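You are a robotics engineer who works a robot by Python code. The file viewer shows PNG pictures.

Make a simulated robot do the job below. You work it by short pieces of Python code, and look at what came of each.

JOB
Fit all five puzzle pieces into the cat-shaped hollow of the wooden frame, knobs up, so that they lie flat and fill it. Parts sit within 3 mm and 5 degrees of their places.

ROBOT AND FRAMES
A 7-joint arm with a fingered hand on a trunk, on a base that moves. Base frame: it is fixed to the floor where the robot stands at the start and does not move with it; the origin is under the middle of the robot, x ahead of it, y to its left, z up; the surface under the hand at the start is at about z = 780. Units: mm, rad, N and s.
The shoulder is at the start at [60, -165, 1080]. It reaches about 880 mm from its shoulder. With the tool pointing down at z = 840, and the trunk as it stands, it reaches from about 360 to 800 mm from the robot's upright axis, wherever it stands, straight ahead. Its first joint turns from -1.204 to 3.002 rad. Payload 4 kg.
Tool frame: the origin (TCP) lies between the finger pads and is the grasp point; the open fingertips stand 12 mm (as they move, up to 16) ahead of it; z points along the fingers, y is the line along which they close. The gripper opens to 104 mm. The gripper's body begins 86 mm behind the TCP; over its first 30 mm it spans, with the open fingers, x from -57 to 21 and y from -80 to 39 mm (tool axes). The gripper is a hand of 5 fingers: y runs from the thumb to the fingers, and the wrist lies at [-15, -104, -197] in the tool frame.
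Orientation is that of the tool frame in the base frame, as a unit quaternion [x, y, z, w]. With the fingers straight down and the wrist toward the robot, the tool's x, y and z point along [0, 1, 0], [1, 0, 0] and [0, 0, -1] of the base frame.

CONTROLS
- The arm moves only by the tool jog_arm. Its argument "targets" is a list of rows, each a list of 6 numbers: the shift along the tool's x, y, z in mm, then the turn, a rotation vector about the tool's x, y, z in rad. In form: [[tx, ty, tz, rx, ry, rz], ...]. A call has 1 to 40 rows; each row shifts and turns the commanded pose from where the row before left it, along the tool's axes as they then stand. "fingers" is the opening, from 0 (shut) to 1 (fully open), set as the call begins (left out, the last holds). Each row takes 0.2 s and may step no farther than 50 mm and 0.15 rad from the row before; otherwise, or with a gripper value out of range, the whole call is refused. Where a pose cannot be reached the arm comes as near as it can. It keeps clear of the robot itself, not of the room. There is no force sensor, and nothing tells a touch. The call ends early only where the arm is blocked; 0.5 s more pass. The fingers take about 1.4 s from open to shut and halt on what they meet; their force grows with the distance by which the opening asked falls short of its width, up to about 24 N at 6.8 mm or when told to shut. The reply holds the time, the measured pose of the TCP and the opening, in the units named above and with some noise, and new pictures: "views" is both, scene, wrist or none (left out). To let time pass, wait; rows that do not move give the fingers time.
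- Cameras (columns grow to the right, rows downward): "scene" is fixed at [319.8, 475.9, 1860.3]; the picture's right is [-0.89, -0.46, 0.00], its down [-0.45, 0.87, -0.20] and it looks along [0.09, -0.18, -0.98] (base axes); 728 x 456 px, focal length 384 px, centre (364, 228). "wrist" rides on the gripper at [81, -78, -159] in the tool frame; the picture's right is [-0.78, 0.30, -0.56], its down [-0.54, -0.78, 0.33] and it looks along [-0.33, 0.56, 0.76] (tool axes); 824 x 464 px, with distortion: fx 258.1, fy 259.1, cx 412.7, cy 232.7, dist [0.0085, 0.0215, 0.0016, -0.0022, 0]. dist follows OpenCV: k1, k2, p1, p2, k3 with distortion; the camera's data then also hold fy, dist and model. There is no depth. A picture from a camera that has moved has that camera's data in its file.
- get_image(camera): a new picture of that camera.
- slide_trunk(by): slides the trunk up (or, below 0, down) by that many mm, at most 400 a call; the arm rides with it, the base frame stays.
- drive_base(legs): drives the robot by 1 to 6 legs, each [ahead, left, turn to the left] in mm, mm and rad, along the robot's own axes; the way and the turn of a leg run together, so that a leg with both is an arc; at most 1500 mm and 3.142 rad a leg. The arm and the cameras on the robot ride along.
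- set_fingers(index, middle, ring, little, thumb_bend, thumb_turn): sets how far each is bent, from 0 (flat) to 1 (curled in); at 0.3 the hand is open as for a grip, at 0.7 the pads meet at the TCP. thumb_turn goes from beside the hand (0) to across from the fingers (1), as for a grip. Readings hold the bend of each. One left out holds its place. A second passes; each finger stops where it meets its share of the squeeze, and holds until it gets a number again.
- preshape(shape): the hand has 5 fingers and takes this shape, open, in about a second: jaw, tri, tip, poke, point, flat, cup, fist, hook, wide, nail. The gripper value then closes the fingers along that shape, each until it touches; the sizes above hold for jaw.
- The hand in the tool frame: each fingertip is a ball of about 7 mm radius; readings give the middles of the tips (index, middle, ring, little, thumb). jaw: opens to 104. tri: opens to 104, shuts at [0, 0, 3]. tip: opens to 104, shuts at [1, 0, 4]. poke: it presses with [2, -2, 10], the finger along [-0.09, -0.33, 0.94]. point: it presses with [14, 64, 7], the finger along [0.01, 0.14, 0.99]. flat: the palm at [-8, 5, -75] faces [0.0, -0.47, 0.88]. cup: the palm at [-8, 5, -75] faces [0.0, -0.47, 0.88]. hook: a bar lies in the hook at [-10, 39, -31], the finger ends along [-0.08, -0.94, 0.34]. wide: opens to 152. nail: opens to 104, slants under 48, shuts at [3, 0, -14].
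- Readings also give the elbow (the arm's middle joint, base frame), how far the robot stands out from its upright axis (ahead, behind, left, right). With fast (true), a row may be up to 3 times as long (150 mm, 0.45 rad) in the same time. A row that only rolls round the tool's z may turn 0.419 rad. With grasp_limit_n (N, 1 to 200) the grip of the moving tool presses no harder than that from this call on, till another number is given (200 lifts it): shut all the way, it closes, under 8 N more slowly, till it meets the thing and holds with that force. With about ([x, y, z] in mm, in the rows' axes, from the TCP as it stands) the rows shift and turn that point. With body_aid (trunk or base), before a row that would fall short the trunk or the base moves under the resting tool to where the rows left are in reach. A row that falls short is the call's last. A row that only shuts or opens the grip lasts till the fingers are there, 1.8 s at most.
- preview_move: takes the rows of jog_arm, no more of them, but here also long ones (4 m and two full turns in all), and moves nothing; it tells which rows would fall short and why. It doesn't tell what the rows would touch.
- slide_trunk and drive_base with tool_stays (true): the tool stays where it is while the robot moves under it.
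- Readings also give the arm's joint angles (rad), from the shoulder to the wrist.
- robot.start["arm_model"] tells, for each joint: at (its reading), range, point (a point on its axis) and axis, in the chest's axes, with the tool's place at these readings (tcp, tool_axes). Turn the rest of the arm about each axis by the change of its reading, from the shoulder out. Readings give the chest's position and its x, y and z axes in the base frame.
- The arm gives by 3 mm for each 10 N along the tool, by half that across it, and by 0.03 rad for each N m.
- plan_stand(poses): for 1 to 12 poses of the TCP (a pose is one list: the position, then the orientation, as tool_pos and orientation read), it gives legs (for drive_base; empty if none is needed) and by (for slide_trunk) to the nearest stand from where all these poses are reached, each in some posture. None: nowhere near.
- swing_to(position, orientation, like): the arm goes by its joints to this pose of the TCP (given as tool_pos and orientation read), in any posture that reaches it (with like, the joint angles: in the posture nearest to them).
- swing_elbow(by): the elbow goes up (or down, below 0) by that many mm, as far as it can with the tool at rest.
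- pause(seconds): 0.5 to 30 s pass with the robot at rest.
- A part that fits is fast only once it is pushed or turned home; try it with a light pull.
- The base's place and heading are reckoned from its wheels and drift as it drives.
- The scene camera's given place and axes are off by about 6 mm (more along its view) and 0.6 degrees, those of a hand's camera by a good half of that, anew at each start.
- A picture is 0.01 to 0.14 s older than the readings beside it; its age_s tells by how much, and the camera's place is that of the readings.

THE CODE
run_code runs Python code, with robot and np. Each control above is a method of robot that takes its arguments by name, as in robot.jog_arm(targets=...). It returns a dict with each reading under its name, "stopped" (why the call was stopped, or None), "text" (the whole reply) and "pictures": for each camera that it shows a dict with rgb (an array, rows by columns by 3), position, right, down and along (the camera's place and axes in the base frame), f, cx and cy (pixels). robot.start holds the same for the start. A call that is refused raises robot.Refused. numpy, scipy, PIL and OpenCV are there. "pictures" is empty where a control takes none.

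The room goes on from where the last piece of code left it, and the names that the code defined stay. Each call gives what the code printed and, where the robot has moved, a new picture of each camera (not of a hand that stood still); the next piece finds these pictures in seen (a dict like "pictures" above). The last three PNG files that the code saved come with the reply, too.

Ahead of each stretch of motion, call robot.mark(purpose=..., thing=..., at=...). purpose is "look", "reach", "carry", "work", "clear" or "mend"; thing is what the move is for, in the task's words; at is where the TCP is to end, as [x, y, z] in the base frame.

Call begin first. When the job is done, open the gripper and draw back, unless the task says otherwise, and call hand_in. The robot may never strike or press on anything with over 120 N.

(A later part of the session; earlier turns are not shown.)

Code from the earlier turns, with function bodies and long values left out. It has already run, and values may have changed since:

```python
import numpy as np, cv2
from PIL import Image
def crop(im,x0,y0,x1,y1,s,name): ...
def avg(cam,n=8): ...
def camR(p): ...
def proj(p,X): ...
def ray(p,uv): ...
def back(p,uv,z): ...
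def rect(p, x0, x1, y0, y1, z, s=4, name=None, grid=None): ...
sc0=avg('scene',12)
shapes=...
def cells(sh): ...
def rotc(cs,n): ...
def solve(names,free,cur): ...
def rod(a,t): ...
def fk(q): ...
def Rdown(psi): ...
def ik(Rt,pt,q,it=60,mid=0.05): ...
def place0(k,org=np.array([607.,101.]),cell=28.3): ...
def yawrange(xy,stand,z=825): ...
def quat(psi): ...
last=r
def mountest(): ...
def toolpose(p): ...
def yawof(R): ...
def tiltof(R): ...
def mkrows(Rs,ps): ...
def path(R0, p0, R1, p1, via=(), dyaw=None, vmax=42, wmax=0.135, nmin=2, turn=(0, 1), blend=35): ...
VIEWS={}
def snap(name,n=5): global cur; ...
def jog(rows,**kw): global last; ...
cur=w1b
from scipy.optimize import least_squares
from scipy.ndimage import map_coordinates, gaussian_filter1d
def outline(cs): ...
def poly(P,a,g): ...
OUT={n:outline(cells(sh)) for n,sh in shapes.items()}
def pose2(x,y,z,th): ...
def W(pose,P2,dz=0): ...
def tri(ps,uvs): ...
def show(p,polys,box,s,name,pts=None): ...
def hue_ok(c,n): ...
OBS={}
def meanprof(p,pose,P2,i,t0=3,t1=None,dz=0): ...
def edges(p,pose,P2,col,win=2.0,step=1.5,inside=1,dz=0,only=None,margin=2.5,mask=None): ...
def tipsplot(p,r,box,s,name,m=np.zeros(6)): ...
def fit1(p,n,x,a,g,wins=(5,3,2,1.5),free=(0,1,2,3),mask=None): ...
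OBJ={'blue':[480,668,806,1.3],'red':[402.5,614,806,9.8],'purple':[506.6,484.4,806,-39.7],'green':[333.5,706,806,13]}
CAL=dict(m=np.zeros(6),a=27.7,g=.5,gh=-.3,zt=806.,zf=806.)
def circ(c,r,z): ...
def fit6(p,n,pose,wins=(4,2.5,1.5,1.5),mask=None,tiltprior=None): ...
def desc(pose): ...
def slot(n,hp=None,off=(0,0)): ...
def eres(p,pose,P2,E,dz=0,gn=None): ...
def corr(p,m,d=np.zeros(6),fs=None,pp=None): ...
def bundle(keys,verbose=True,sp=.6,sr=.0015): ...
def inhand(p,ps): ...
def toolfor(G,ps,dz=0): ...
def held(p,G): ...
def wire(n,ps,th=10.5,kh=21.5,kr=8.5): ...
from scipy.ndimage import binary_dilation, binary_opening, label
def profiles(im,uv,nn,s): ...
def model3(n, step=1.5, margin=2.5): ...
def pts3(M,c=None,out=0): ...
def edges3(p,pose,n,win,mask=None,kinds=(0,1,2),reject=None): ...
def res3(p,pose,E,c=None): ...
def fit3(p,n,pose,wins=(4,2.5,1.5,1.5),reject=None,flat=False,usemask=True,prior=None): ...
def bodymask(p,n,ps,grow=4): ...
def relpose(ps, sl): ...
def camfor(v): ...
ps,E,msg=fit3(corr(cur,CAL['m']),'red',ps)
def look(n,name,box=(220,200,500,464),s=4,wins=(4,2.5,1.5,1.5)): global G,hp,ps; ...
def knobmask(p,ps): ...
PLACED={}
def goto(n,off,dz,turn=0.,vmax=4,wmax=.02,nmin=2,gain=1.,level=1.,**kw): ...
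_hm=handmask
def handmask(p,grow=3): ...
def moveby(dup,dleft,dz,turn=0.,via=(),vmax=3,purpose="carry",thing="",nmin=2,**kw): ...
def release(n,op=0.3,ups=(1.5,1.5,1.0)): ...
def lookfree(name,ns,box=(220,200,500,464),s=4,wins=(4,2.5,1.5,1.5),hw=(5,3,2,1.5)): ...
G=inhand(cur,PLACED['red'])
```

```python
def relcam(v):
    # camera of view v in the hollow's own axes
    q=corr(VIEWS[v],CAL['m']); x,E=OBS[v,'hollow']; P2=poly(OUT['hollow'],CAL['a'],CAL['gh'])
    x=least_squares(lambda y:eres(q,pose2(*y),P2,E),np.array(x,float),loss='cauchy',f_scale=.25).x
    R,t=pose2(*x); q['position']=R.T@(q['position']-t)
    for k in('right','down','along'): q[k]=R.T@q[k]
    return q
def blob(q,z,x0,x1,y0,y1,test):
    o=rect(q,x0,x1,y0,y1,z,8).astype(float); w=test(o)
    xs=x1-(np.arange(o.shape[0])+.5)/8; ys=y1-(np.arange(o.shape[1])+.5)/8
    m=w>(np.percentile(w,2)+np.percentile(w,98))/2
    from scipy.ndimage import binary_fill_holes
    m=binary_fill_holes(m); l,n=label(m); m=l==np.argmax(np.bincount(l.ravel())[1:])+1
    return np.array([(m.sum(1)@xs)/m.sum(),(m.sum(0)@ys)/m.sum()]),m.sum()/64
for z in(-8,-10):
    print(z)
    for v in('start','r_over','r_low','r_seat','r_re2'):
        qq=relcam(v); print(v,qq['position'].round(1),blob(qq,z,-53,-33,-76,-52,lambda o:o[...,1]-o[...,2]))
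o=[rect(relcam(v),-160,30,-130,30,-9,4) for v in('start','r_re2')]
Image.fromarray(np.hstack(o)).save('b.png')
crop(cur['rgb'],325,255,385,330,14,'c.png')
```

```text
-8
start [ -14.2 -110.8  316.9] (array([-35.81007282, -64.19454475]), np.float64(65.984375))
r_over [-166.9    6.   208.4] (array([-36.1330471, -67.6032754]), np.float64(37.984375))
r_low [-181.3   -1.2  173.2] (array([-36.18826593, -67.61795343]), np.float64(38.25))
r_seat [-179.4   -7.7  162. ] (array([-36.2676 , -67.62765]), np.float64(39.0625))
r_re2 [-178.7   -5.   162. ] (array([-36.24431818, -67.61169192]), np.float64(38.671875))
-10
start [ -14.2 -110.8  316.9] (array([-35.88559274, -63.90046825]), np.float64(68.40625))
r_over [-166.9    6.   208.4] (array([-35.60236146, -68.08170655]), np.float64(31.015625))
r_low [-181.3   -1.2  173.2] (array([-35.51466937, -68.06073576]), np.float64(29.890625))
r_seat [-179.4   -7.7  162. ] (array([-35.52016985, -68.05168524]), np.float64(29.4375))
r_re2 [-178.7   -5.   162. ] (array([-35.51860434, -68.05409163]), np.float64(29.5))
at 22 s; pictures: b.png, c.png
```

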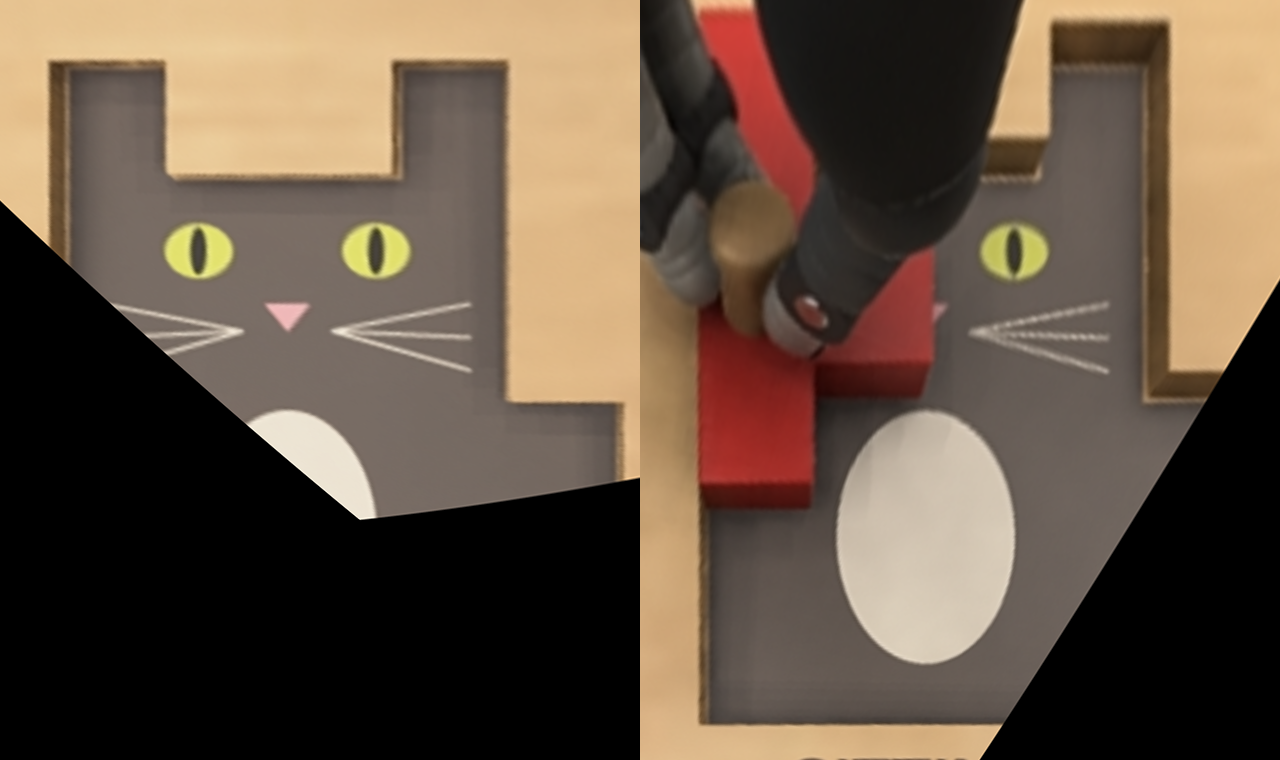

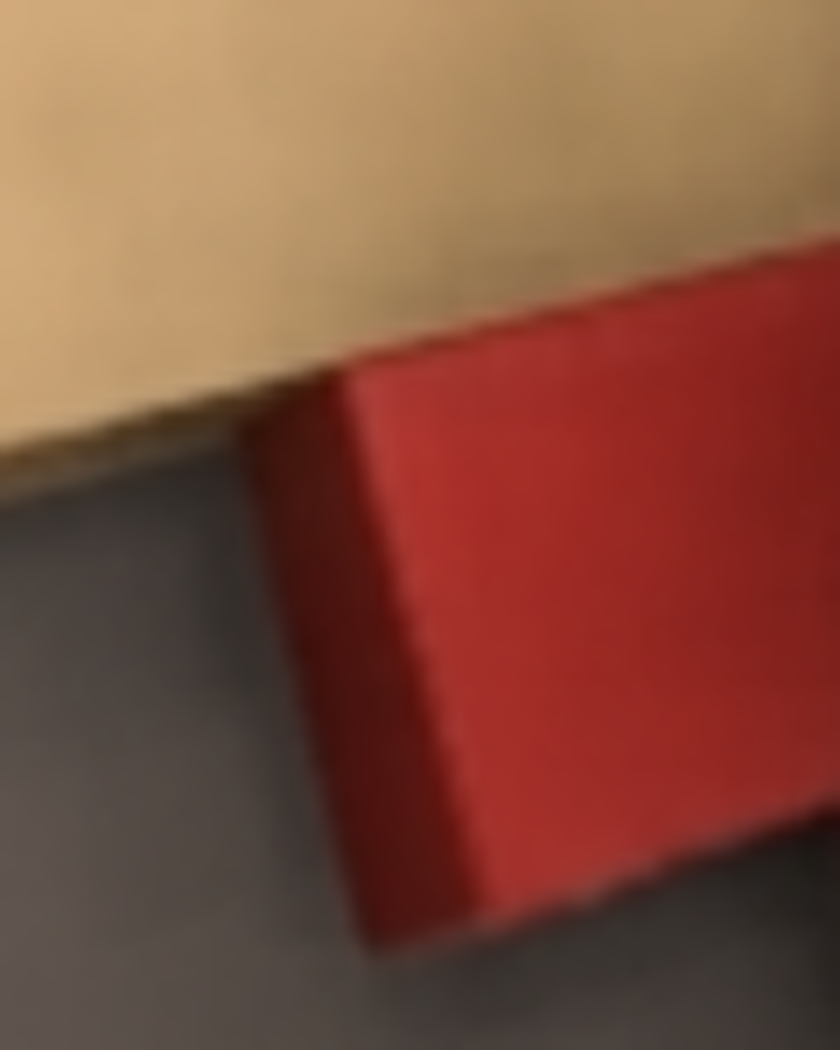

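```python
moveby(0.7,0.1,0,purpose="mend",thing="red puzzle piece",vmax=1,nmin=2)
snap('r_re3'); look('red','r_re3')
PLACED['red']=ps
release('red',op=0.32,ups=(0.5,1.5,2.0,3.0)); print(last['fingertips'])
snap('r_rel2'); lookfree('r_rel2',['red'])
```

```text
r_re3 tcp [537.91  93.46 816.79] yaw 43.76 tilt [3.99 0.92] | read [538.3, 93.1, 816.2] 5.3 None
hollow [593.13  88.47 801.44  -4.91] 174 0.082
red n [30, 57, 15, 19] med 0.074 sd [0.16 0.06 0.25 0.33 0.15 0.16]
  in hand [ 1.26 -1.07 11.8 ] axis [-1.85  3.85] neck [ 1.   -0.52  3.72]
   up -0.85 left 0.55 z 3.47 | turn 0.11 | lean(up,left) [0.04 0.41]
[[9.0, 23.9, 4.5], [-8.0, 24.0, 4.2], [-25.0, -6.6, -55.8], [-36.6, -7.2, -61.9], [0.1, -24.9, 3.1]]
r_rel2 tcp [540.28  92.76 823.78] yaw 43.83 tilt [4.13 1.03] | read [539.1, 94.2, 822.0] 34.1 None
hollow [594.41  87.24 801.6   -4.83] 148 0.073
red n [18, 100, 25, 21] med 0.077 sd [0.16 0.04 0.24 0.27 0.14 0.07]
   up -0.54 left 0.52 z 3.56 | turn 0.03 | lean(up,left) [0.04 0.02]
at 25 s; pictures: scene, wrist, a.png
```

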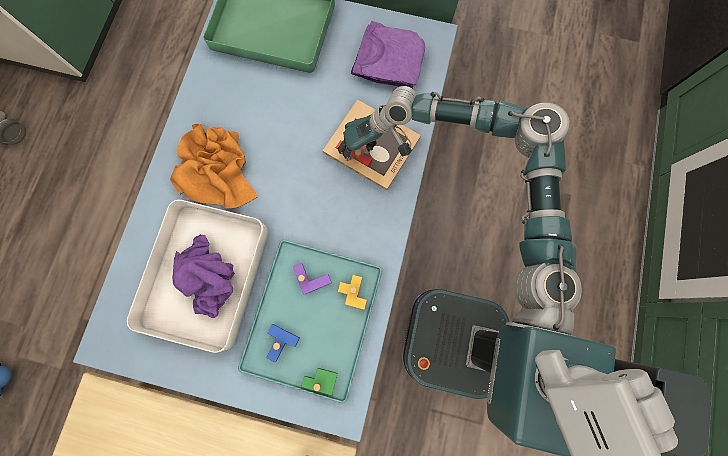

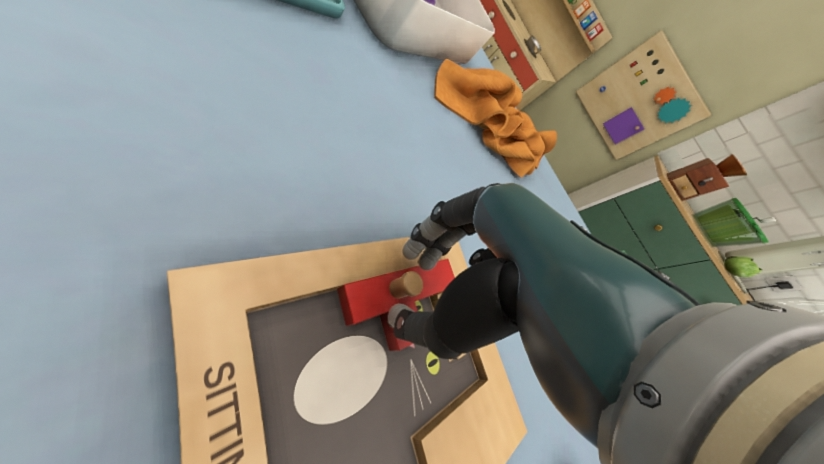

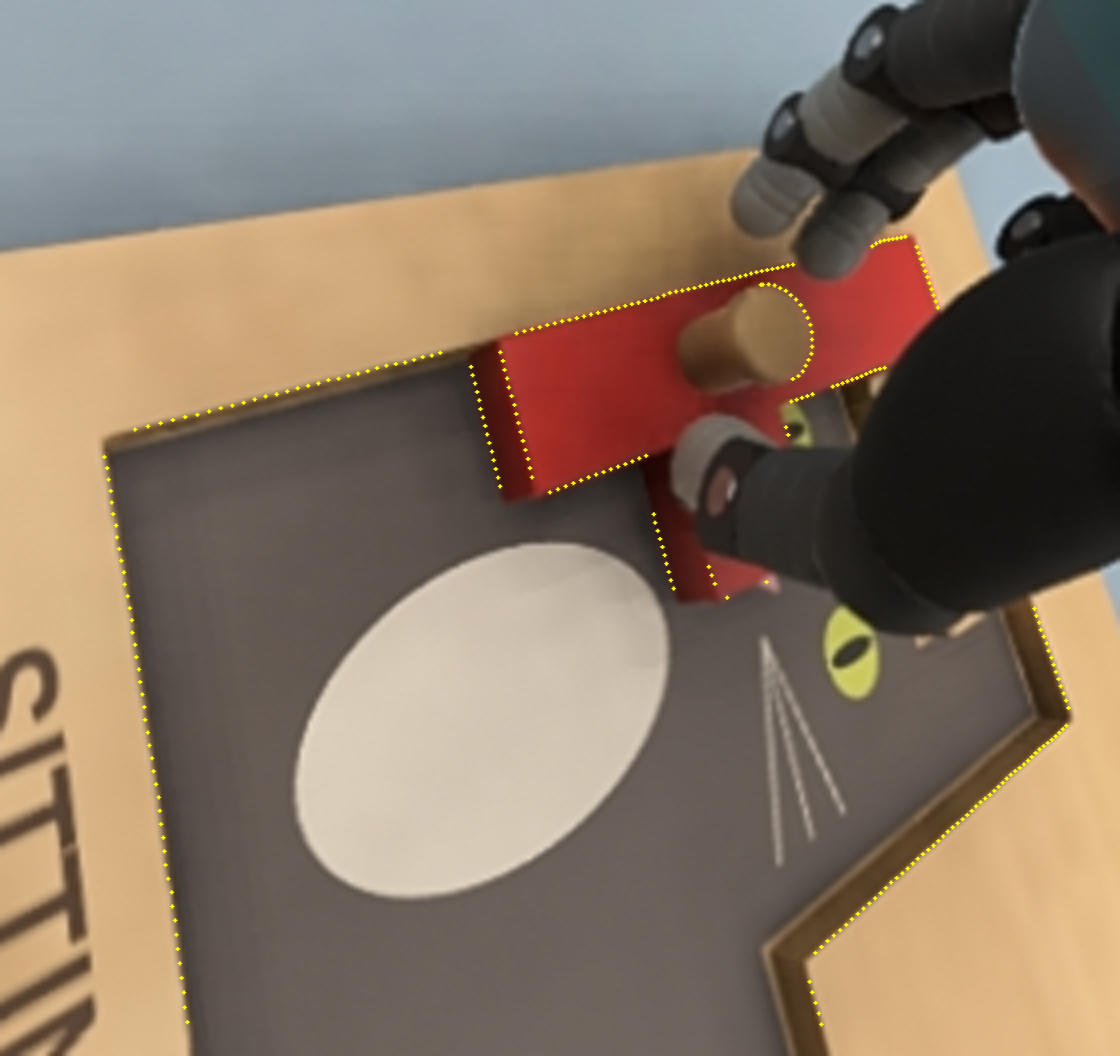

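```python
def Rgrip(psi,ax=(-2.2,3.6)):
    u=np.array([np.radians(ax[0]),np.radians(ax[1]),-1.]); u/=np.linalg.norm(u)
    v=np.cross(u,[0,0,-1.]); A=rod(v/np.linalg.norm(v),np.arcsin(np.linalg.norm(v)))
    return Rdown(np.radians(psi))@A
print(np.degrees(Rgrip(44)[2,:2]),tiltof(Rgrip(44)),yawof(Rgrip(44)))
# yellow from the scene picture, tied to the wrist measurements of the others
def scenefit(n,x,p=sc0):
    x=np.array(x,float); P2=poly(OUT[n],CAL['a'],.5)
    im=p['rgb'].astype(np.float32)
    def pts(y,o):
        P=poly(OUT[n],CAL['a'],.5+o); Q=np.concatenate([np.linspace(P[i],P[(i+1)%len(P)],12)[1:-1] for i in range(len(P))])
        uv=proj(p,W(pose2(y[0],y[1],x[2],y[2]),Q)); return np.stack([map_coordinates(im[...,c],uv[:,::-1].T,order=1) for c in range(3)],1)
    from scipy.optimize import minimize
    c=np.median(pts(x[[0,1,3]],7),0)
    s=minimize(lambda y:np.linalg.norm(pts(y,2.5)-c,axis=1).mean()-np.linalg.norm(pts(y,-2.5)-c,axis=1).mean(),x[[0,1,3]],method='Nelder-Mead',options=dict(initial_simplex=x[[0,1,3]]+np.r_[np.zeros((1,3)),np.eye(3)*2]))
    return s.x
OBJ['yellow']=[369,448,803.5,11.5]
SF={n:scenefit(n,OBJ[n]) for n in shapes}
for n in SF: print(n,SF[n].round(1),np.round(OBJ[n],1))
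dd=np.mean([np.array(OBJ[n])[[0,1,3]]-SF[n] for n in('red','blue','purple')],0)
for n in('yellow','green'): y=SF[n]+dd; OBJ[n]=[y[0],y[1],CAL['zt'],y[2]]; print(n,np.round(OBJ[n],1))
R0,p0=toolpose(cur); p1=np.array([OBJ['yellow'][0],OBJ['yellow'][1],862])
rows=path(R0,p0,Rgrip(146),p1,via=[p0+[0,0,60],(p0+p1)/2*[1,1,0]+[0,0,895]],turn=(.1,1),blend=45)
print(len(rows),robot.preview_move(targets=rows)['text'])
Rp=Rgrip(146); pp_=p1-[0,0,45]
r2=path(Rp,p1,Rp,pp_)+path(Rp,pp_,Rgrip(-49),[562,35,830],via=[pp_+[0,0,70],[562,35,880]],dyaw=-195,turn=(.1,.95),blend=45)
print(len(r2))
big=[[float(v) for v in r] for r in path(R0,p0,Rp,p1,via=[p0+[0,0,60]],vmax=200,wmax=.6)+path(Rp,p1,Rp,pp_,vmax=200,nmin=1)+path(Rp,pp_,Rgrip(-49),[562,35,820],via=[pp_+[0,0,70],[562,35,880]],dyaw=-195,turn=(.1,.95),blend=45,vmax=100,wmax=.3)]
print(len(big),robot.preview_move(targets=big)['text'])
```

```text
[-2.19405974  3.59027957] [4.10675295 0.91574326] 44.06897079471018
blue [480.9 665.1   0.7] [482.2 667.3 803.5   1.1]
red [400.8 609.9   9.2] [403.7 612.5 803.5   9.4]
purple [507.6 483.4 -39.9] [509.4 484.8 803.5 -40.1]
yellow [367.6 447.4  12.2] [369.  448.  803.5  11.5]
green [337.8 707.   12. ] [334.  706.  804.   12.5]
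yellow [369.6 449.5 803.5  12.3]
green [339.8 709.1 803.5  12.2]
17 every row is in reach
fingertips at the last pose, as now bent (base frame): [[343.0, 457.0, 856.0], [353.0, 471.0, 857.0], [390.0, 464.0, 914.0], [398.0, 473.0, 922.0], [389.0, 437.0, 854.0]]
34
23 every row is in reach
fingertips at the last pose, as now bent (base frame): [[583.0, 24.0, 816.0], [570.0, 13.0, 817.0], [536.0, 29.0, 874.0], [527.0, 23.0, 882.0], [544.0, 55.0, 814.0]]
at 25 s; pictures: scene, wrist
```

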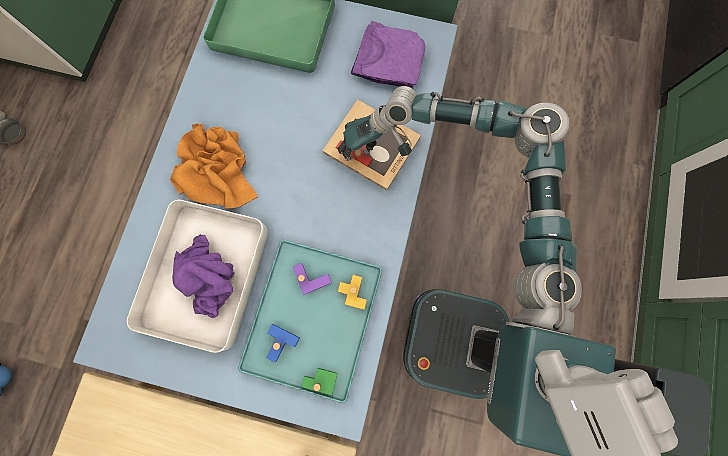

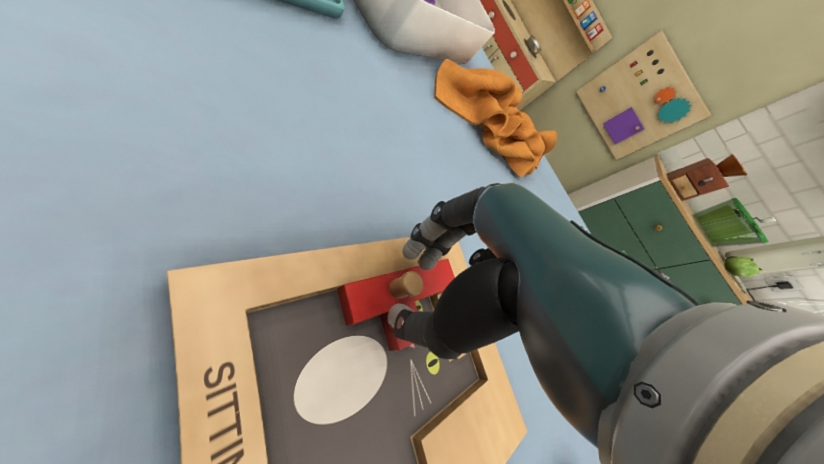

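```python
robot.mark(purpose="reach",thing="knob of the yellow puzzle piece",at=[float(v) for v in p1.round(1)])
jog(rows,fingers=0.38); print(last['joint angles'],last['elbow'])
snap('y_hover')
def findpiece(v,n,wins=(7,4,2.5,1.5,1.5),box=(220,170,520,440)):
    q=corr(VIEWS[v],CAL['m']); P2=poly(OUT[n],CAL['a'],CAL['g'])
    po,E,msg=fit3(q,n,pose2(*OBJ[n]),wins=wins[:2],flat=True)
    po,E,msg=fit3(q,n,po,wins=wins[2:]); print(n,desc(po),msg)
    show(q,wire(n,po,12),box,4,'a.png',E[:,5:7]); return po
po=findpiece('y_hover','yellow')
```

```text
[1.494, 0.803, -1.564, 1.677, 2.213, -1.422, -1.511] [309.6, 115.0, 1068.3]
y_hover tcp [369.42 449.16 859.64] yaw 146.16 tilt [-1.99  3.49] | read [368.6, 452.0, 858.3] 39.6 None
yellow at [369.01 445.41 803.72] yaw 12.02 tilt [0.12 0.07] n [45, 119, 45, 22] med 0.066 sd [0.05 0.13 0.24 0.2  0.19 0.09]
at 30 s; pictures: scene, wrist, a.png
```

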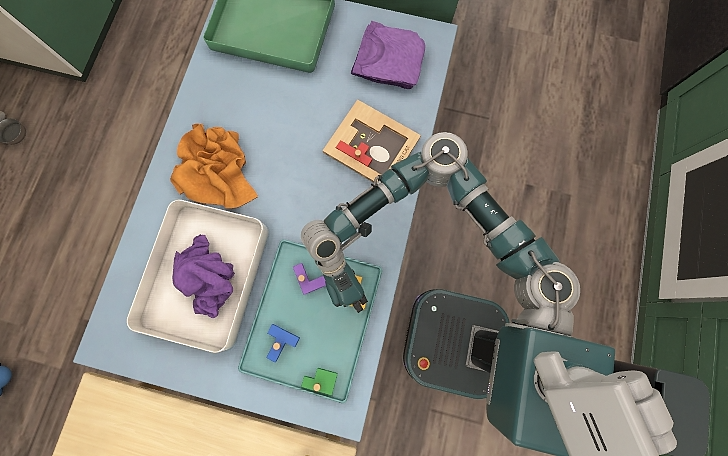

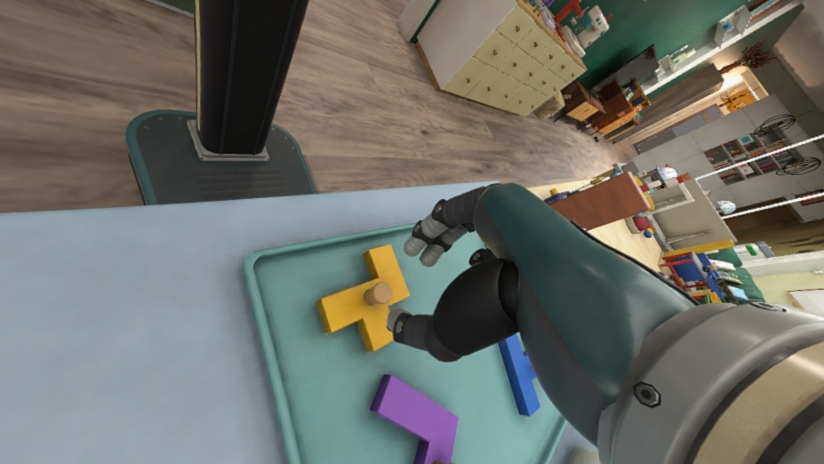

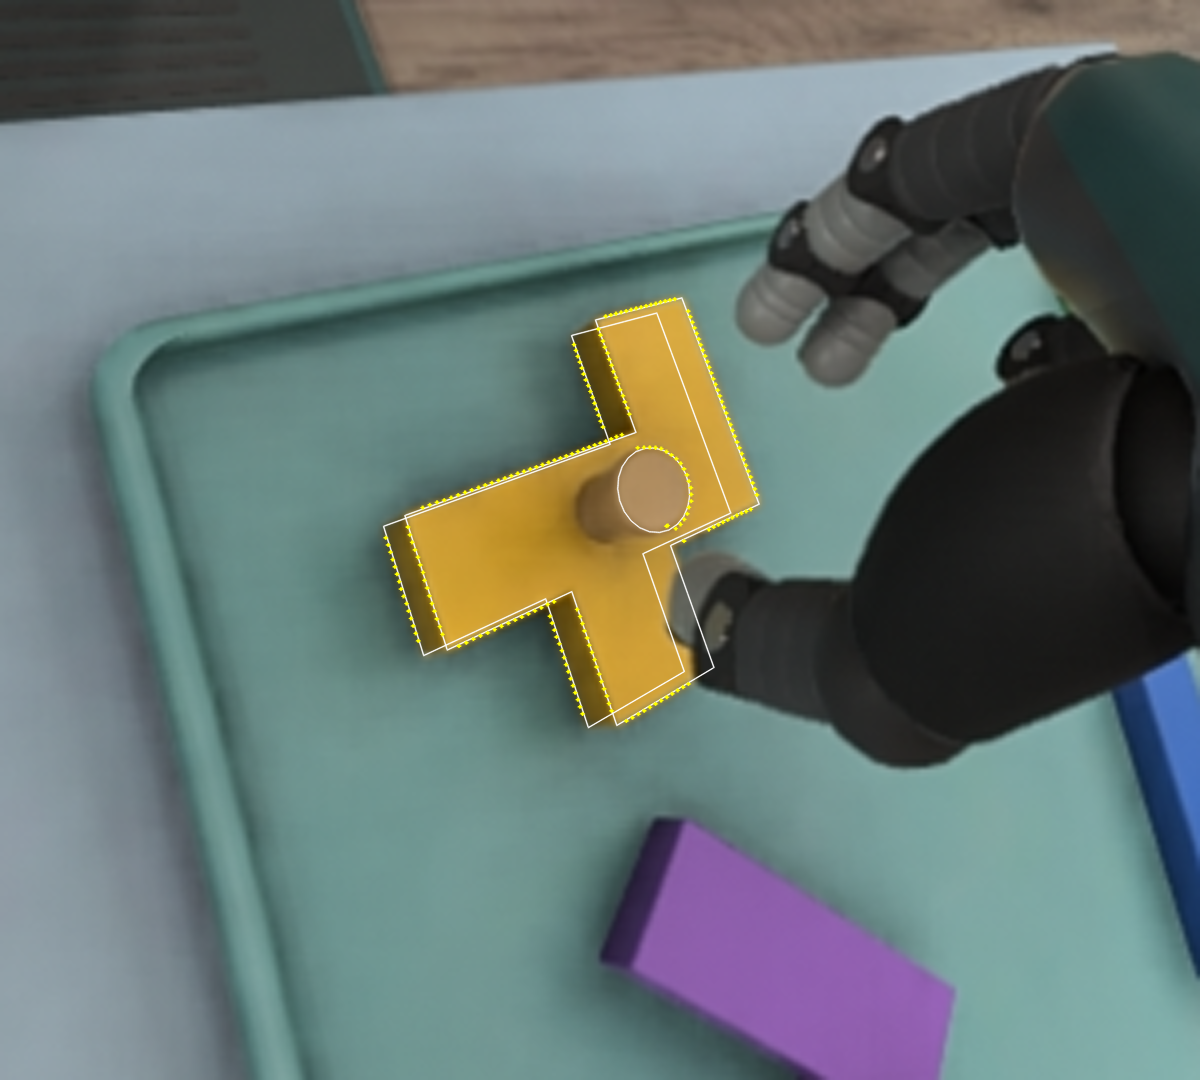

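```python
def grasp(n,po,psi,h=13.2,force=6):
    global G,ps
    R0,p0=toolpose(cur); R1=Rgrip(psi); neck=po[1]+[0,0,h-3.7]; p1=neck-R1@np.array([.8,-.2,3.7])
    robot.mark(purpose="reach",thing="knob of the %s puzzle piece"%n,at=[float(v) for v in p1.round(1)])
    jog(path(R0,p0,R1,p1,vmax=16,via=[p1+[0,0,min(28,(p0[2]-p1[2])*.6)]],blend=15))
    snap(n[0]+'_pre'); q=corr(cur,CAL['m'])
    ps,E,msg=fit3(q,n,po); G=inhand(cur,ps); nk=G[1]+G[0][:,2]*(G[1][2]-3.7)
    print(desc(ps),msg); print('  in hand',G[1].round(2),'axis',np.degrees(G[0][:2,2]).round(2),'neck',nk.round(2))
    if np.hypot(nk[0]-.8,nk[1]+.2)>2.2 or not 11.3<G[1][2]<15.5: print('NOT CENTRED'); return False
    jog([[0,0,0,0,0,0]],fingers=0.0,grasp_limit_n=force); print(last['gripper_width'],last['fingertips'])
    snap(n[0]+'_grip'); q=corr(cur,CAL['m'])
    ps,E,msg=fit3(q,n,held(cur,G)); G=inhand(cur,ps); nk=G[1]+G[0][:,2]*(G[1][2]-3.7)
    print(desc(ps),msg); print('  in hand',G[1].round(2),'axis',np.degrees(G[0][:2,2]).round(2),'neck',nk.round(2))
    show(q,[],(310,200,510,380),5,'a.png',E[:,5:7]); return True
grasp('yellow',po,146)
```

```text
y_pre tcp [368.02 446.67 817.48] yaw 145.63 tilt [-1.57  3.83] | read [368.2, 447.0, 817.5] 39.6 None
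at [368.32 445.8  803.38] yaw 11.94 tilt [ 0.11 -0.17] n [21, 81, 27, 22] med 0.078 sd [0.05 0.17 0.25 0.18 0.22 0.09]
  in hand [ 1.11 -1.58 14.  ] axis [-2.2   3.27] neck [ 0.71 -1.    3.72]
8.3 [[8.5, 8.9, 4.0], [-9.3, 11.1, 4.1], [-24.8, -7.1, -56.9], [-35.7, -7.6, -63.5], [-0.1, -11.6, 3.5]]
y_grip tcp [368.16 446.75 817.36] yaw 145.65 tilt [-1.54  3.83] | read [368.3, 447.0, 817.4] 8.3 None
at [368.3  446.93 804.24] yaw 8.52 tilt [-0.29 -0.29] n [35, 63, 22, 21] med 0.081 sd [0.05 0.14 0.19 0.2  0.17 0.1 ]
  in hand [ 0.3  -0.8  13.09] axis [-1.89  3.51] neck [-0.   -0.23  3.72]
at 33 s; pictures: scene, wrist, a.png
```

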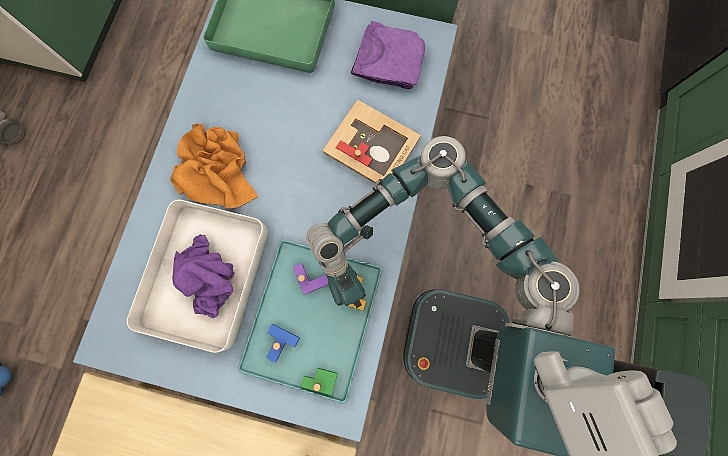

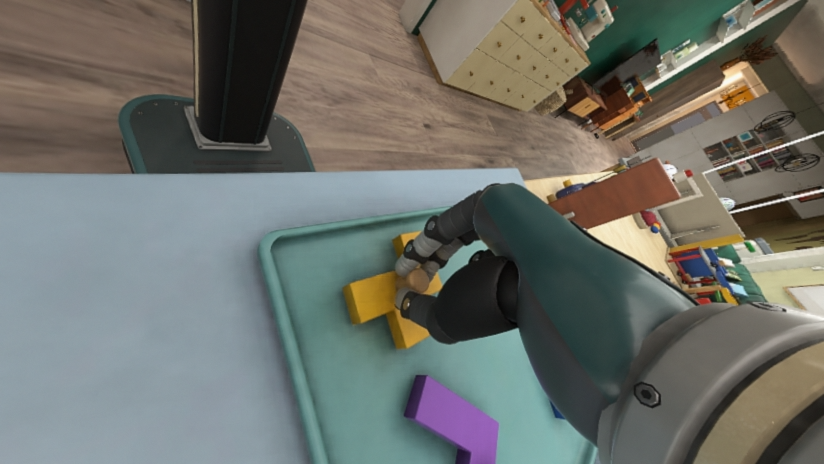

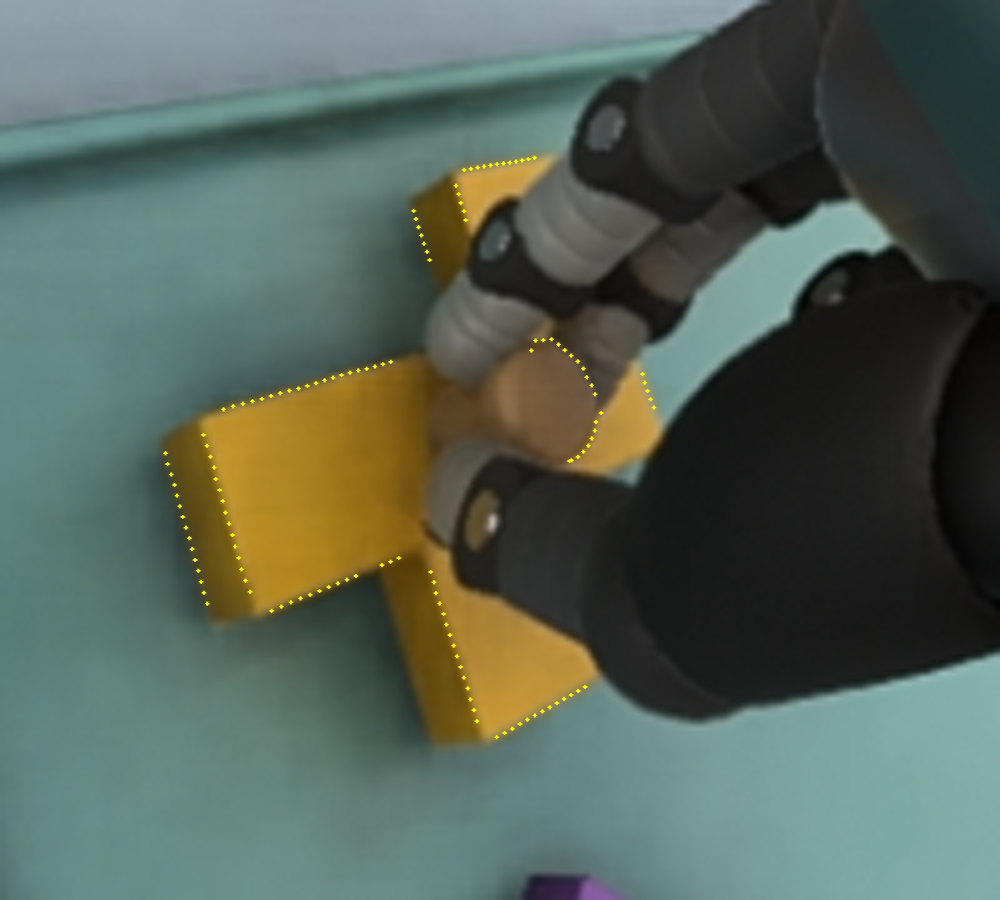

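```python
def carry(n,dz=25,off=(0,0),dyaw=None,go=True):
    R0,p0=toolpose(cur); R1,p1=toolfor(G,slot(n,off=off),dz)
    rows=path(R0,p0,R1,p1,via=[p0+[0,0,68],np.r_[p1[:2],884]],dyaw=dyaw,turn=(.08,.92),blend=32)
    pv=robot.preview_move(targets=rows[:40])['text']; print(len(rows),p1.round(1),round(yawof(R1),1),pv[:120])
    if not pv.startswith('every row') or not go: return False
    robot.mark(purpose="carry",thing=n+" puzzle piece",at=[float(v) for v in p1.round(1)])
    jog(rows); print(last['joint angles'],last['elbow']); return True
OBJ['hollow']=[593.5,88.2,801.3,-4.85]; 
def setplaced(n,up,left,turn,z=3.3):
    sl=slot(n,off=(up,left)); PLACED[n]=(rod([0,0,1],np.radians(turn))@sl[0],sl[1]+[0,0,z])
setplaced('red',-.4,.52,0)
def look(n,name,box=(220,170,520,464),s=4,wins=(4,2.5,1.5,1.5),hw=(5,3,2,1.5),others=True):
    global G,ps
    q=corr(VIEWS[name],CAL['m']); hp0=pose2(*OBJ['hollow'])
    ps,E,msg=fit3(q,n,held(VIEWS[name],G),wins=wins); G=inhand(VIEWS[name],ps); pts=[E[:,5:7]]
    own=bodymask(q,n,ps,3); P0=dict(PLACED); x=OBJ['hollow']
    for ws in(hw[:-2],hw[-2:]):
        mask=handmask(q)|own
        for k in PLACED: mask|=bodymask(q,k,PLACED[k],2)
        x,Eh,r=fit1(q,'hollow',x,CAL['a'],CAL['gh'],wins=ws,mask=mask); hp1=pose2(*x); D=hp1[0]@hp0[0].T
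        for k in PLACED: PLACED[k]=(D@P0[k][0],hp1[1]+D@(P0[k][1]-hp0[1]))
    OBJ['hollow']=list(x); OBS[name,'hollow']=(x,Eh); pts.append(Eh[:,2:4])
    print('hollow',x.round(2),len(Eh),round(r,3),np.bincount(Eh[:,0].astype(int),minlength=10)); print(n,msg)
    print('  in hand',G[1].round(2),'axis',np.degrees(G[0][:2,2]).round(2),'neck',(G[1]+G[0][:,2]*(G[1][2]-3.7)).round(2))
    print('  >>',relpose(ps,slot(n)))
    if others:
        for k in PLACED:
            km=own.copy()
            for j in PLACED:
                if j!=k: km|=knobmask(q,PLACED[j])
            rej=lambda u,kind,wall:kind==1 or km[int(round(u[1])),int(round(u[0]))]
            try:
                p2,E2,msg=fit3(q,k,PLACED[k],wins=(2.5,1.5),reject=rej,flat=True); print('  ',k,relpose(p2,slot(k)),msg); pts.append(E2[:,5:7])
            except Exception as e: print('  ',k,'not seen')
    show(q,[],box,s,'a.png',np.concatenate(pts))
if carry('yellow',dyaw=-193.4):
    snap('y_over'); look('yellow','y_over',hw=(9,6,4,2,1.5))
```

```text
32 [561.3  35.4 839.4] -47.7 every row is in reach
fingertips at the last pose, as now bent (base frame): [[576.0, 37.0, 834.0], [565.0, 23.0, 835.0]
[1.478, 1.33, -1.625, 1.578, 0.827, -1.325, 1.459] [189.6, -10.9, 1080.3]
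y_over tcp [564.85  37.12 837.72] yaw -47.43 tilt [ 1.11 -3.75] | read [565.3, 38.2, 838.2] 7.6 None
hollow [595.5   88.34 800.99  -4.94] 90 0.07 [37  0  0  2  6  0  0  0  5 40]
yellow n [32, 63, 33, 21] med 0.117 sd [0.05 0.14 0.21 0.19 0.19 0.1 ]
  in hand [-0.14 -1.34 12.81] axis [-0.93  2.98] neck [-0.29 -0.86  3.71]
  >> up 0.83 left 1.74 z 23.87 | turn 0.18 | lean(up,left) [0.14 0.95]
   red up -0.92 left 0.44 z 3.30 | turn 0.08 | lean(up,left) [ 0. -0.] n [70, 102, 0, 22] med 0.129 sd [0.04 0.03 0.01 0.01 0.01 0.05]
at 40 s; pictures: scene, wrist, a.png
```

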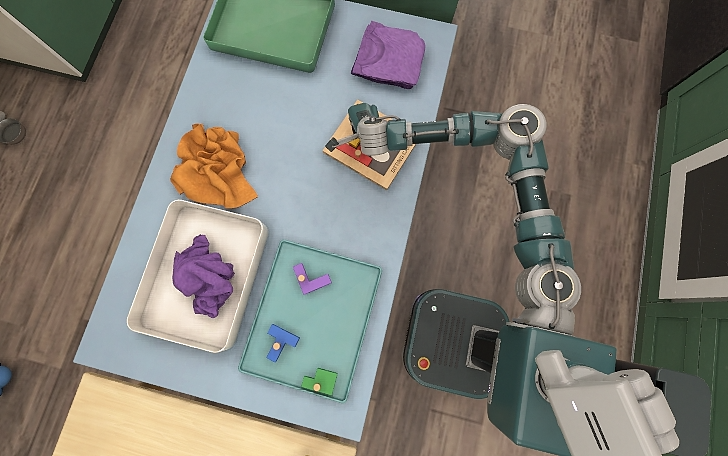

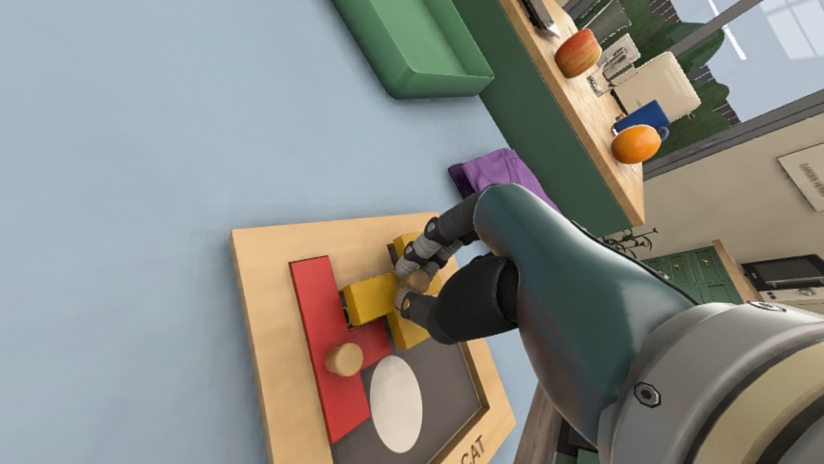

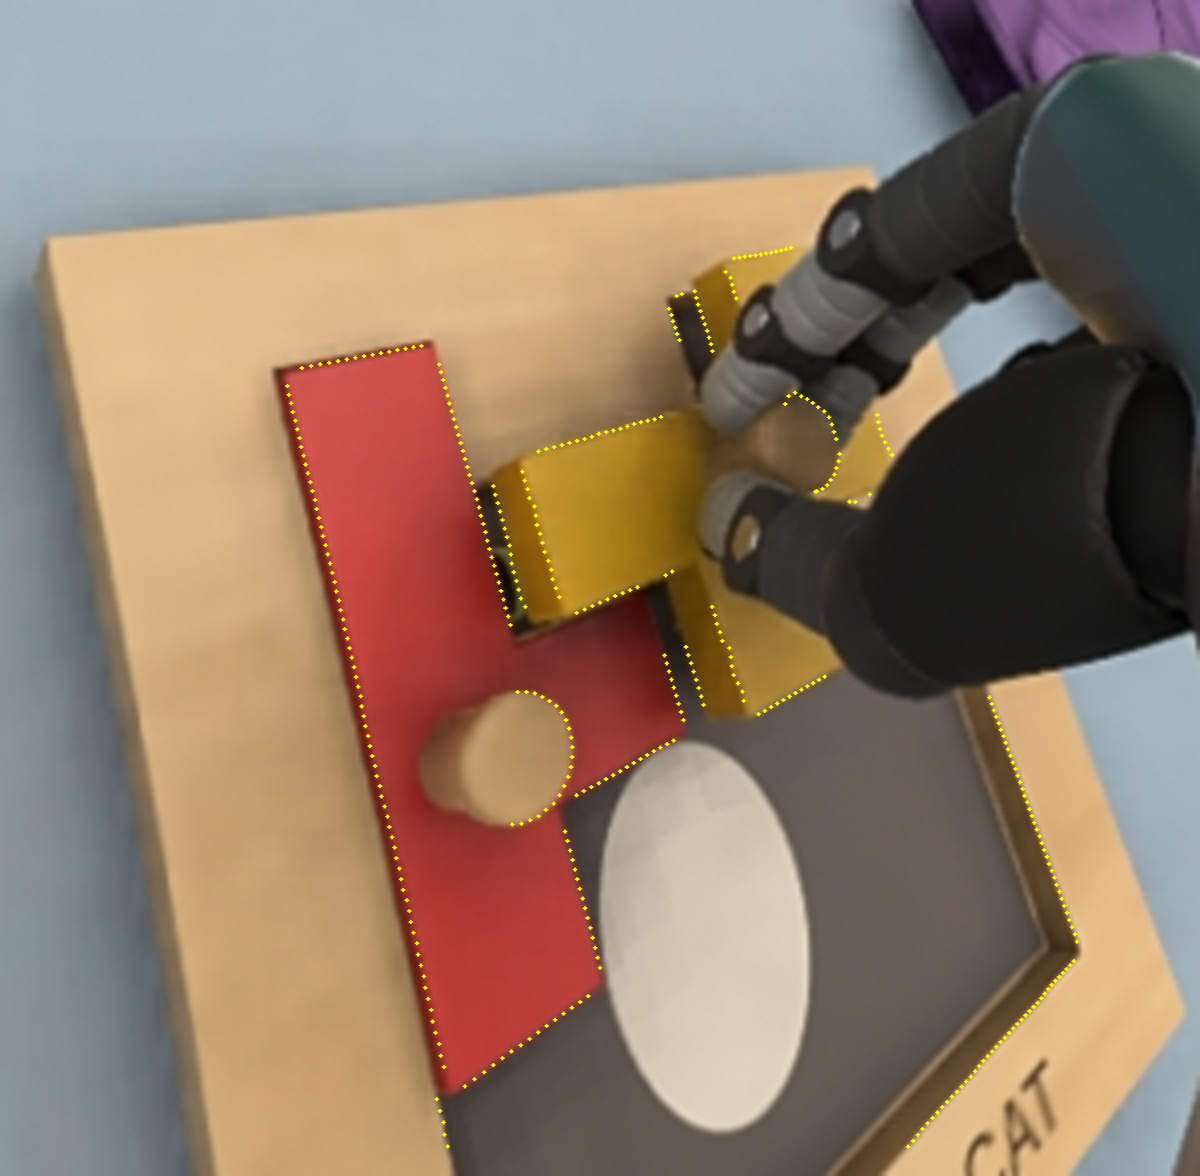

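```python
_hue=hue_ok
def hue_ok(c,n): return _hue(c,'wood' if n=='woodout' else n)
FO=np.array([44.,-168.5,44.,-154.5])  # top,bottom,left,right
def outer(F=None):
    t,b,l,r=FO if F is None else F; return np.array([[b,r],[t,r],[t,l],[b,l]])
qq=relcam('start'); print(back(qq,[(86,201),(297,314)],0).round(1))
qq=relcam('r_over'); print(back(qq,[(167.5,277),(488,412)],0).round(1))
qq=relcam('y_over'); print(back(qq,[(231.5,229.5),(438,211.5),(516,422)],0).round(1))
```

```text
[[  41.    41.     0. ]
 [  40.8 -152.9    0. ]]
[[-179.6   41.5    0. ]
 [  40.8 -152.9    0. ]]
[[  40.8   41.3    0. ]
 [  40.9 -153.4    0. ]
 [-179.2 -152.6    0. ]]
at 40 s; pictures: none, as the robot has not moved
```

```python
FO=np.array([40.9,-179.5,41.3,-153.0])
def frameedges(q,x,w,mask):
    Eh=edges(q,pose2(*x),poly(OUT['hollow'],CAL['a'],CAL['gh']),'wood',w,inside=-1,mask=mask)
    Eo=edges(q,pose2(*x),outer(),'woodout',w,step=2.5,margin=4,mask=mask)
    return Eh,Eo
def rob(r,s): r=r/s; return np.sign(r)*np.sqrt(np.log1p(r*r))*s
def fitframe(q,x,wins,mask):
    x=np.array(x,float); HP=poly(OUT['hollow'],CAL['a'],CAL['gh'])
    for w in wins:
        Eh,Eo=frameedges(q,x,w,mask)
        f=lambda y:np.r_[eres(q,pose2(*y),HP,Eh),eres(q,pose2(*y),outer(),Eo,gn=CAL.get('go',0))]
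        s=least_squares(lambda y:np.r_[rob(f(y),max(.25,w/6)),(y-x)*.05],x); x=s.x
    return x,Eh,Eo,np.median(np.abs(f(x)))
vs=['start','r_over','r_low','r_in','r_rel2','y_over']; D={}
for v in vs:
    qq=corr(VIEWS[v],CAL['m']); x,Eh=OBS[v,'hollow']; m=_hm(qq,4)
    if v!='start': m[225:355,335:470]|=binary_dilation(hue_ok(qq['rgb'][225:355,335:470].reshape(-1,3).astype(float),'red').reshape(130,135),iterations=4)
    if v=='y_over': m|=bodymask(qq,'yellow',ps,4)
    Eo=edges(qq,pose2(*x),outer(),'woodout',2.5,step=2.5,margin=4,mask=m); D[v]=(qq,np.array(x,float),Eh,Eo)
def f(y):
    out=[]
    for i,v in enumerate(vs):
        qq,x,Eh,Eo=D[v]; po=pose2(*(x+y[6+4*i:10+4*i]))
        out+=[eres(qq,po,poly(OUT['hollow'],CAL['a'],y[5]),Eh),eres(qq,po,outer(y[:4]),Eo,gn=y[4])]
    return rob(np.concatenate(out),.25)
s=least_squares(f,np.r_[FO,0,CAL['gh'],np.zeros(4*len(vs))]); print(s.x[:6].round(2),np.median(np.abs(s.fun)),s.x[6:].reshape(-1,4).round(2),[len(D[v][3]) for v in vs])
FO=s.x[:4]; CAL['go']=s.x[4]; CAL['gh']=s.x[5]
def look(n,name,box=(220,170,520,464),s=4,wins=(4,2.5,1.5,1.5),hw=(5,3,2,1.5),others=True):
    global G,ps
    q=corr(VIEWS[name],CAL['m']); hp0=pose2(*OBJ['hollow']); pts=[]
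    own=np.zeros(q['rgb'].shape[:2],bool)
    if n:
        ps,E,msg=fit3(q,n,held(VIEWS[name],G),wins=wins); G=inhand(VIEWS[name],ps); pts=[E[:,5:7]]; own=bodymask(q,n,ps,3)
    P0=dict(PLACED); x=OBJ['hollow']; hm=handmask(q)
    for ws in(hw[:-2],hw[-2:]):
        mask=hm|own
        for k in PLACED: mask|=bodymask(q,k,PLACED[k],2)
        x,Eh,Eo,r=fitframe(q,x,ws,mask); hp1=pose2(*x); D=hp1[0]@hp0[0].T
        for k in PLACED: PLACED[k]=(D@P0[k][0],hp1[1]+D@(P0[k][1]-hp0[1]))
    OBJ['hollow']=list(x); OBS[name,'hollow']=(x,Eh); pts+=[Eh[:,2:4],Eo[:,2:4]]
    print('frame',x.round(2),round(r,3),np.bincount(Eh[:,0].astype(int),minlength=10),np.bincount(Eo[:,0].astype(int),minlength=4))
    if n:
        print(n,msg); print('  in hand',G[1].round(2),'axis',np.degrees(G[0][:2,2]).round(2),'neck',(G[1]+G[0][:,2]*(G[1][2]-3.7)).round(2))
        print('  >>',relpose(ps,slot(n)))
    if others:
        for k in PLACED:
            km=own.copy()
            for j in PLACED:
                if j!=k: km|=knobmask(q,PLACED[j])
            rej=lambda u,kind,wall:kind==1 or km[int(round(u[1])),int(round(u[0]))]
            try:
                p2,E2,msg=fit3(q,k,PLACED[k],wins=(2.5,1.5),reject=rej,flat=others!='free'); print('  ',k,relpose(p2,slot(k)),msg); pts.append(E2[:,5:7])
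            except Exception as e: print('  ',k,'not seen')
    show(q,[],box,s,'a.png',np.concatenate(pts))
look('yellow','y_over',others='free')
```

```text
[  41.26 -180.     41.44 -152.11    0.2    -0.27] 0.06354401991725632 [[-0.56 -0.32 -0.19 -0.  ]
 [ 0.04  0.03 -0.16  0.02]
 [ 0.04 -0.02 -0.08  0.  ]
 [ 0.05 -0.03 -0.12  0.  ]
 [ 0.03  0.01 -0.08  0.01]
 [-0.04  0.04 -0.07  0.06]] [137, 157, 110, 127, 132, 173]
frame [595.45  88.37 800.92  -4.88] 0.066 [37  0  0  2  6  0  0  0  4 40] [33 75 50 17]
yellow n [32, 63, 33, 21] med 0.117 sd [0.05 0.14 0.21 0.19 0.19 0.1 ]
  in hand [-0.14 -1.34 12.81] axis [-0.93  2.98] neck [-0.29 -0.86  3.71]
  >> up 0.82 left 1.74 z 23.94 | turn 0.12 | lean(up,left) [0.14 0.95]
   red up -0.83 left 0.56 z 3.60 | turn -0.00 | lean(up,left) [ 0.04 -0.19] n [70, 102, 0, 22] med 0.101 sd [0.06 0.06 0.15 0.18 0.17 0.08]
at 40 s; pictures: a.png
```

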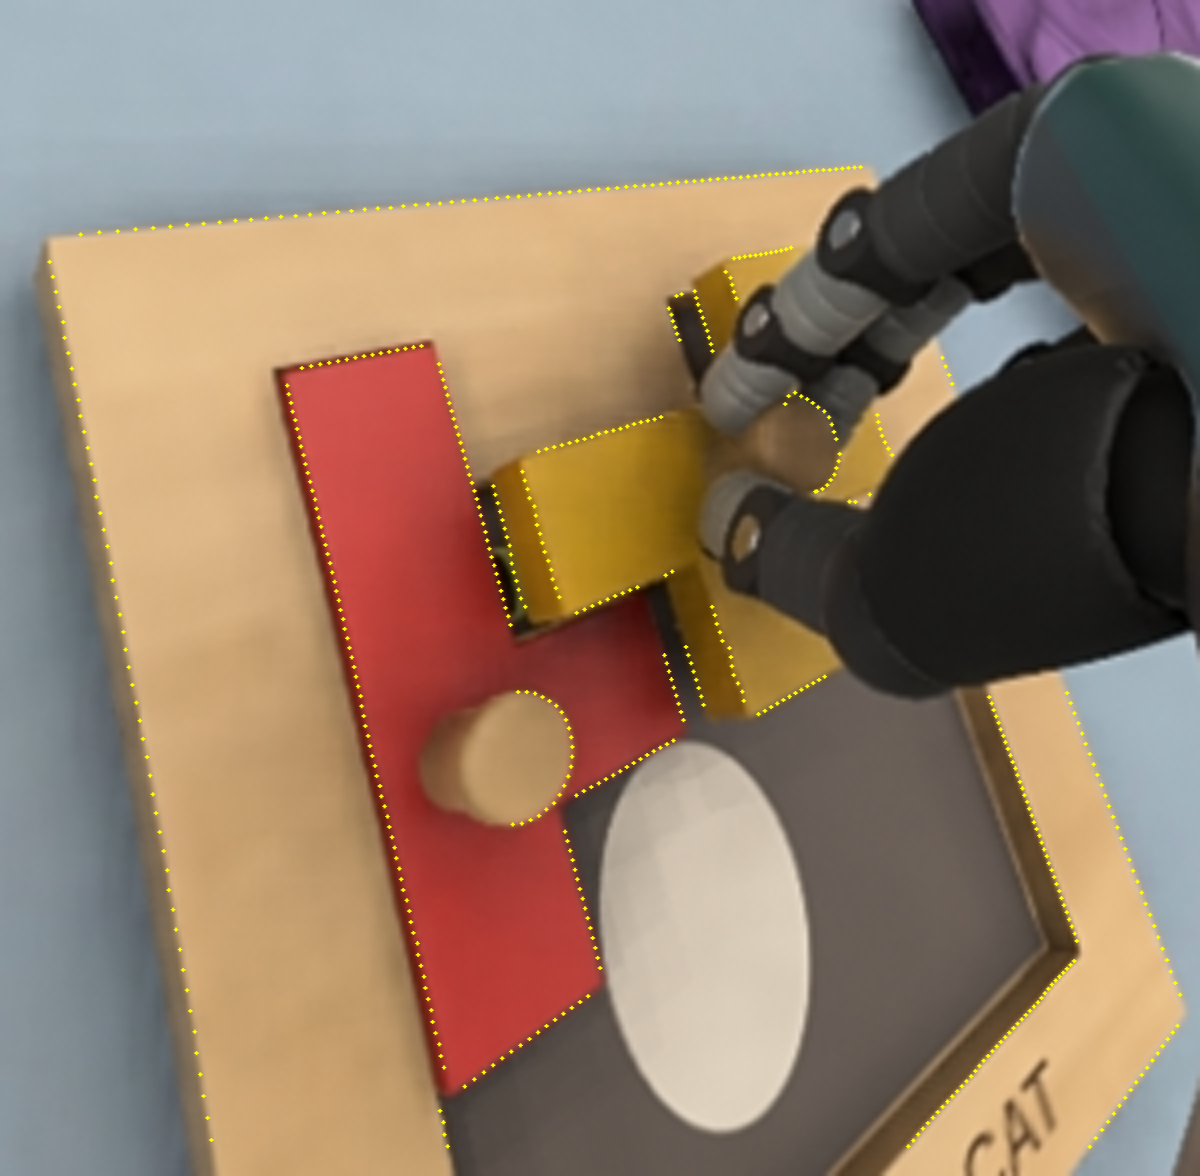

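```python
setplaced('red',-.7,.54,0,3.5)
goto('yellow',(-.55,0),17.5,vmax=3.5)
snap('y_low'); look('yellow','y_low')
```

```text
shift [-1.56 -1.83 -6.44] turn [ 0.93 -0.22 -0.12]
y_low tcp [564.31  34.09 832.56] yaw -47.33 tilt [ 1.14 -2.78] | read [561.8, 35.6, 831.1] 7.5 None
frame [596.89  87.79 802.16  -4.76] 0.065 [37  0  0  1  9  0  0  0  4 39] [33 75 50 16]
yellow n [33, 70, 40, 21] med 0.099 sd [0.05 0.14 0.2  0.17 0.18 0.1 ]
  in hand [-0.11 -1.34 12.71] axis [-1.03  2.85] neck [-0.27 -0.89  3.71]
  >> up -1.05 left -0.56 z 17.64 | turn 0.31 | lean(up,left) [ 0.03 -0.01]
   red up -0.89 left 0.50 z 3.50 | turn 0.02 | lean(up,left) [-0. -0.] n [70, 108, 0, 22] med 0.095 sd [0.04 0.03 0.01 0.01 0.01 0.04]
at 41 s; pictures: scene, wrist, a.png
```

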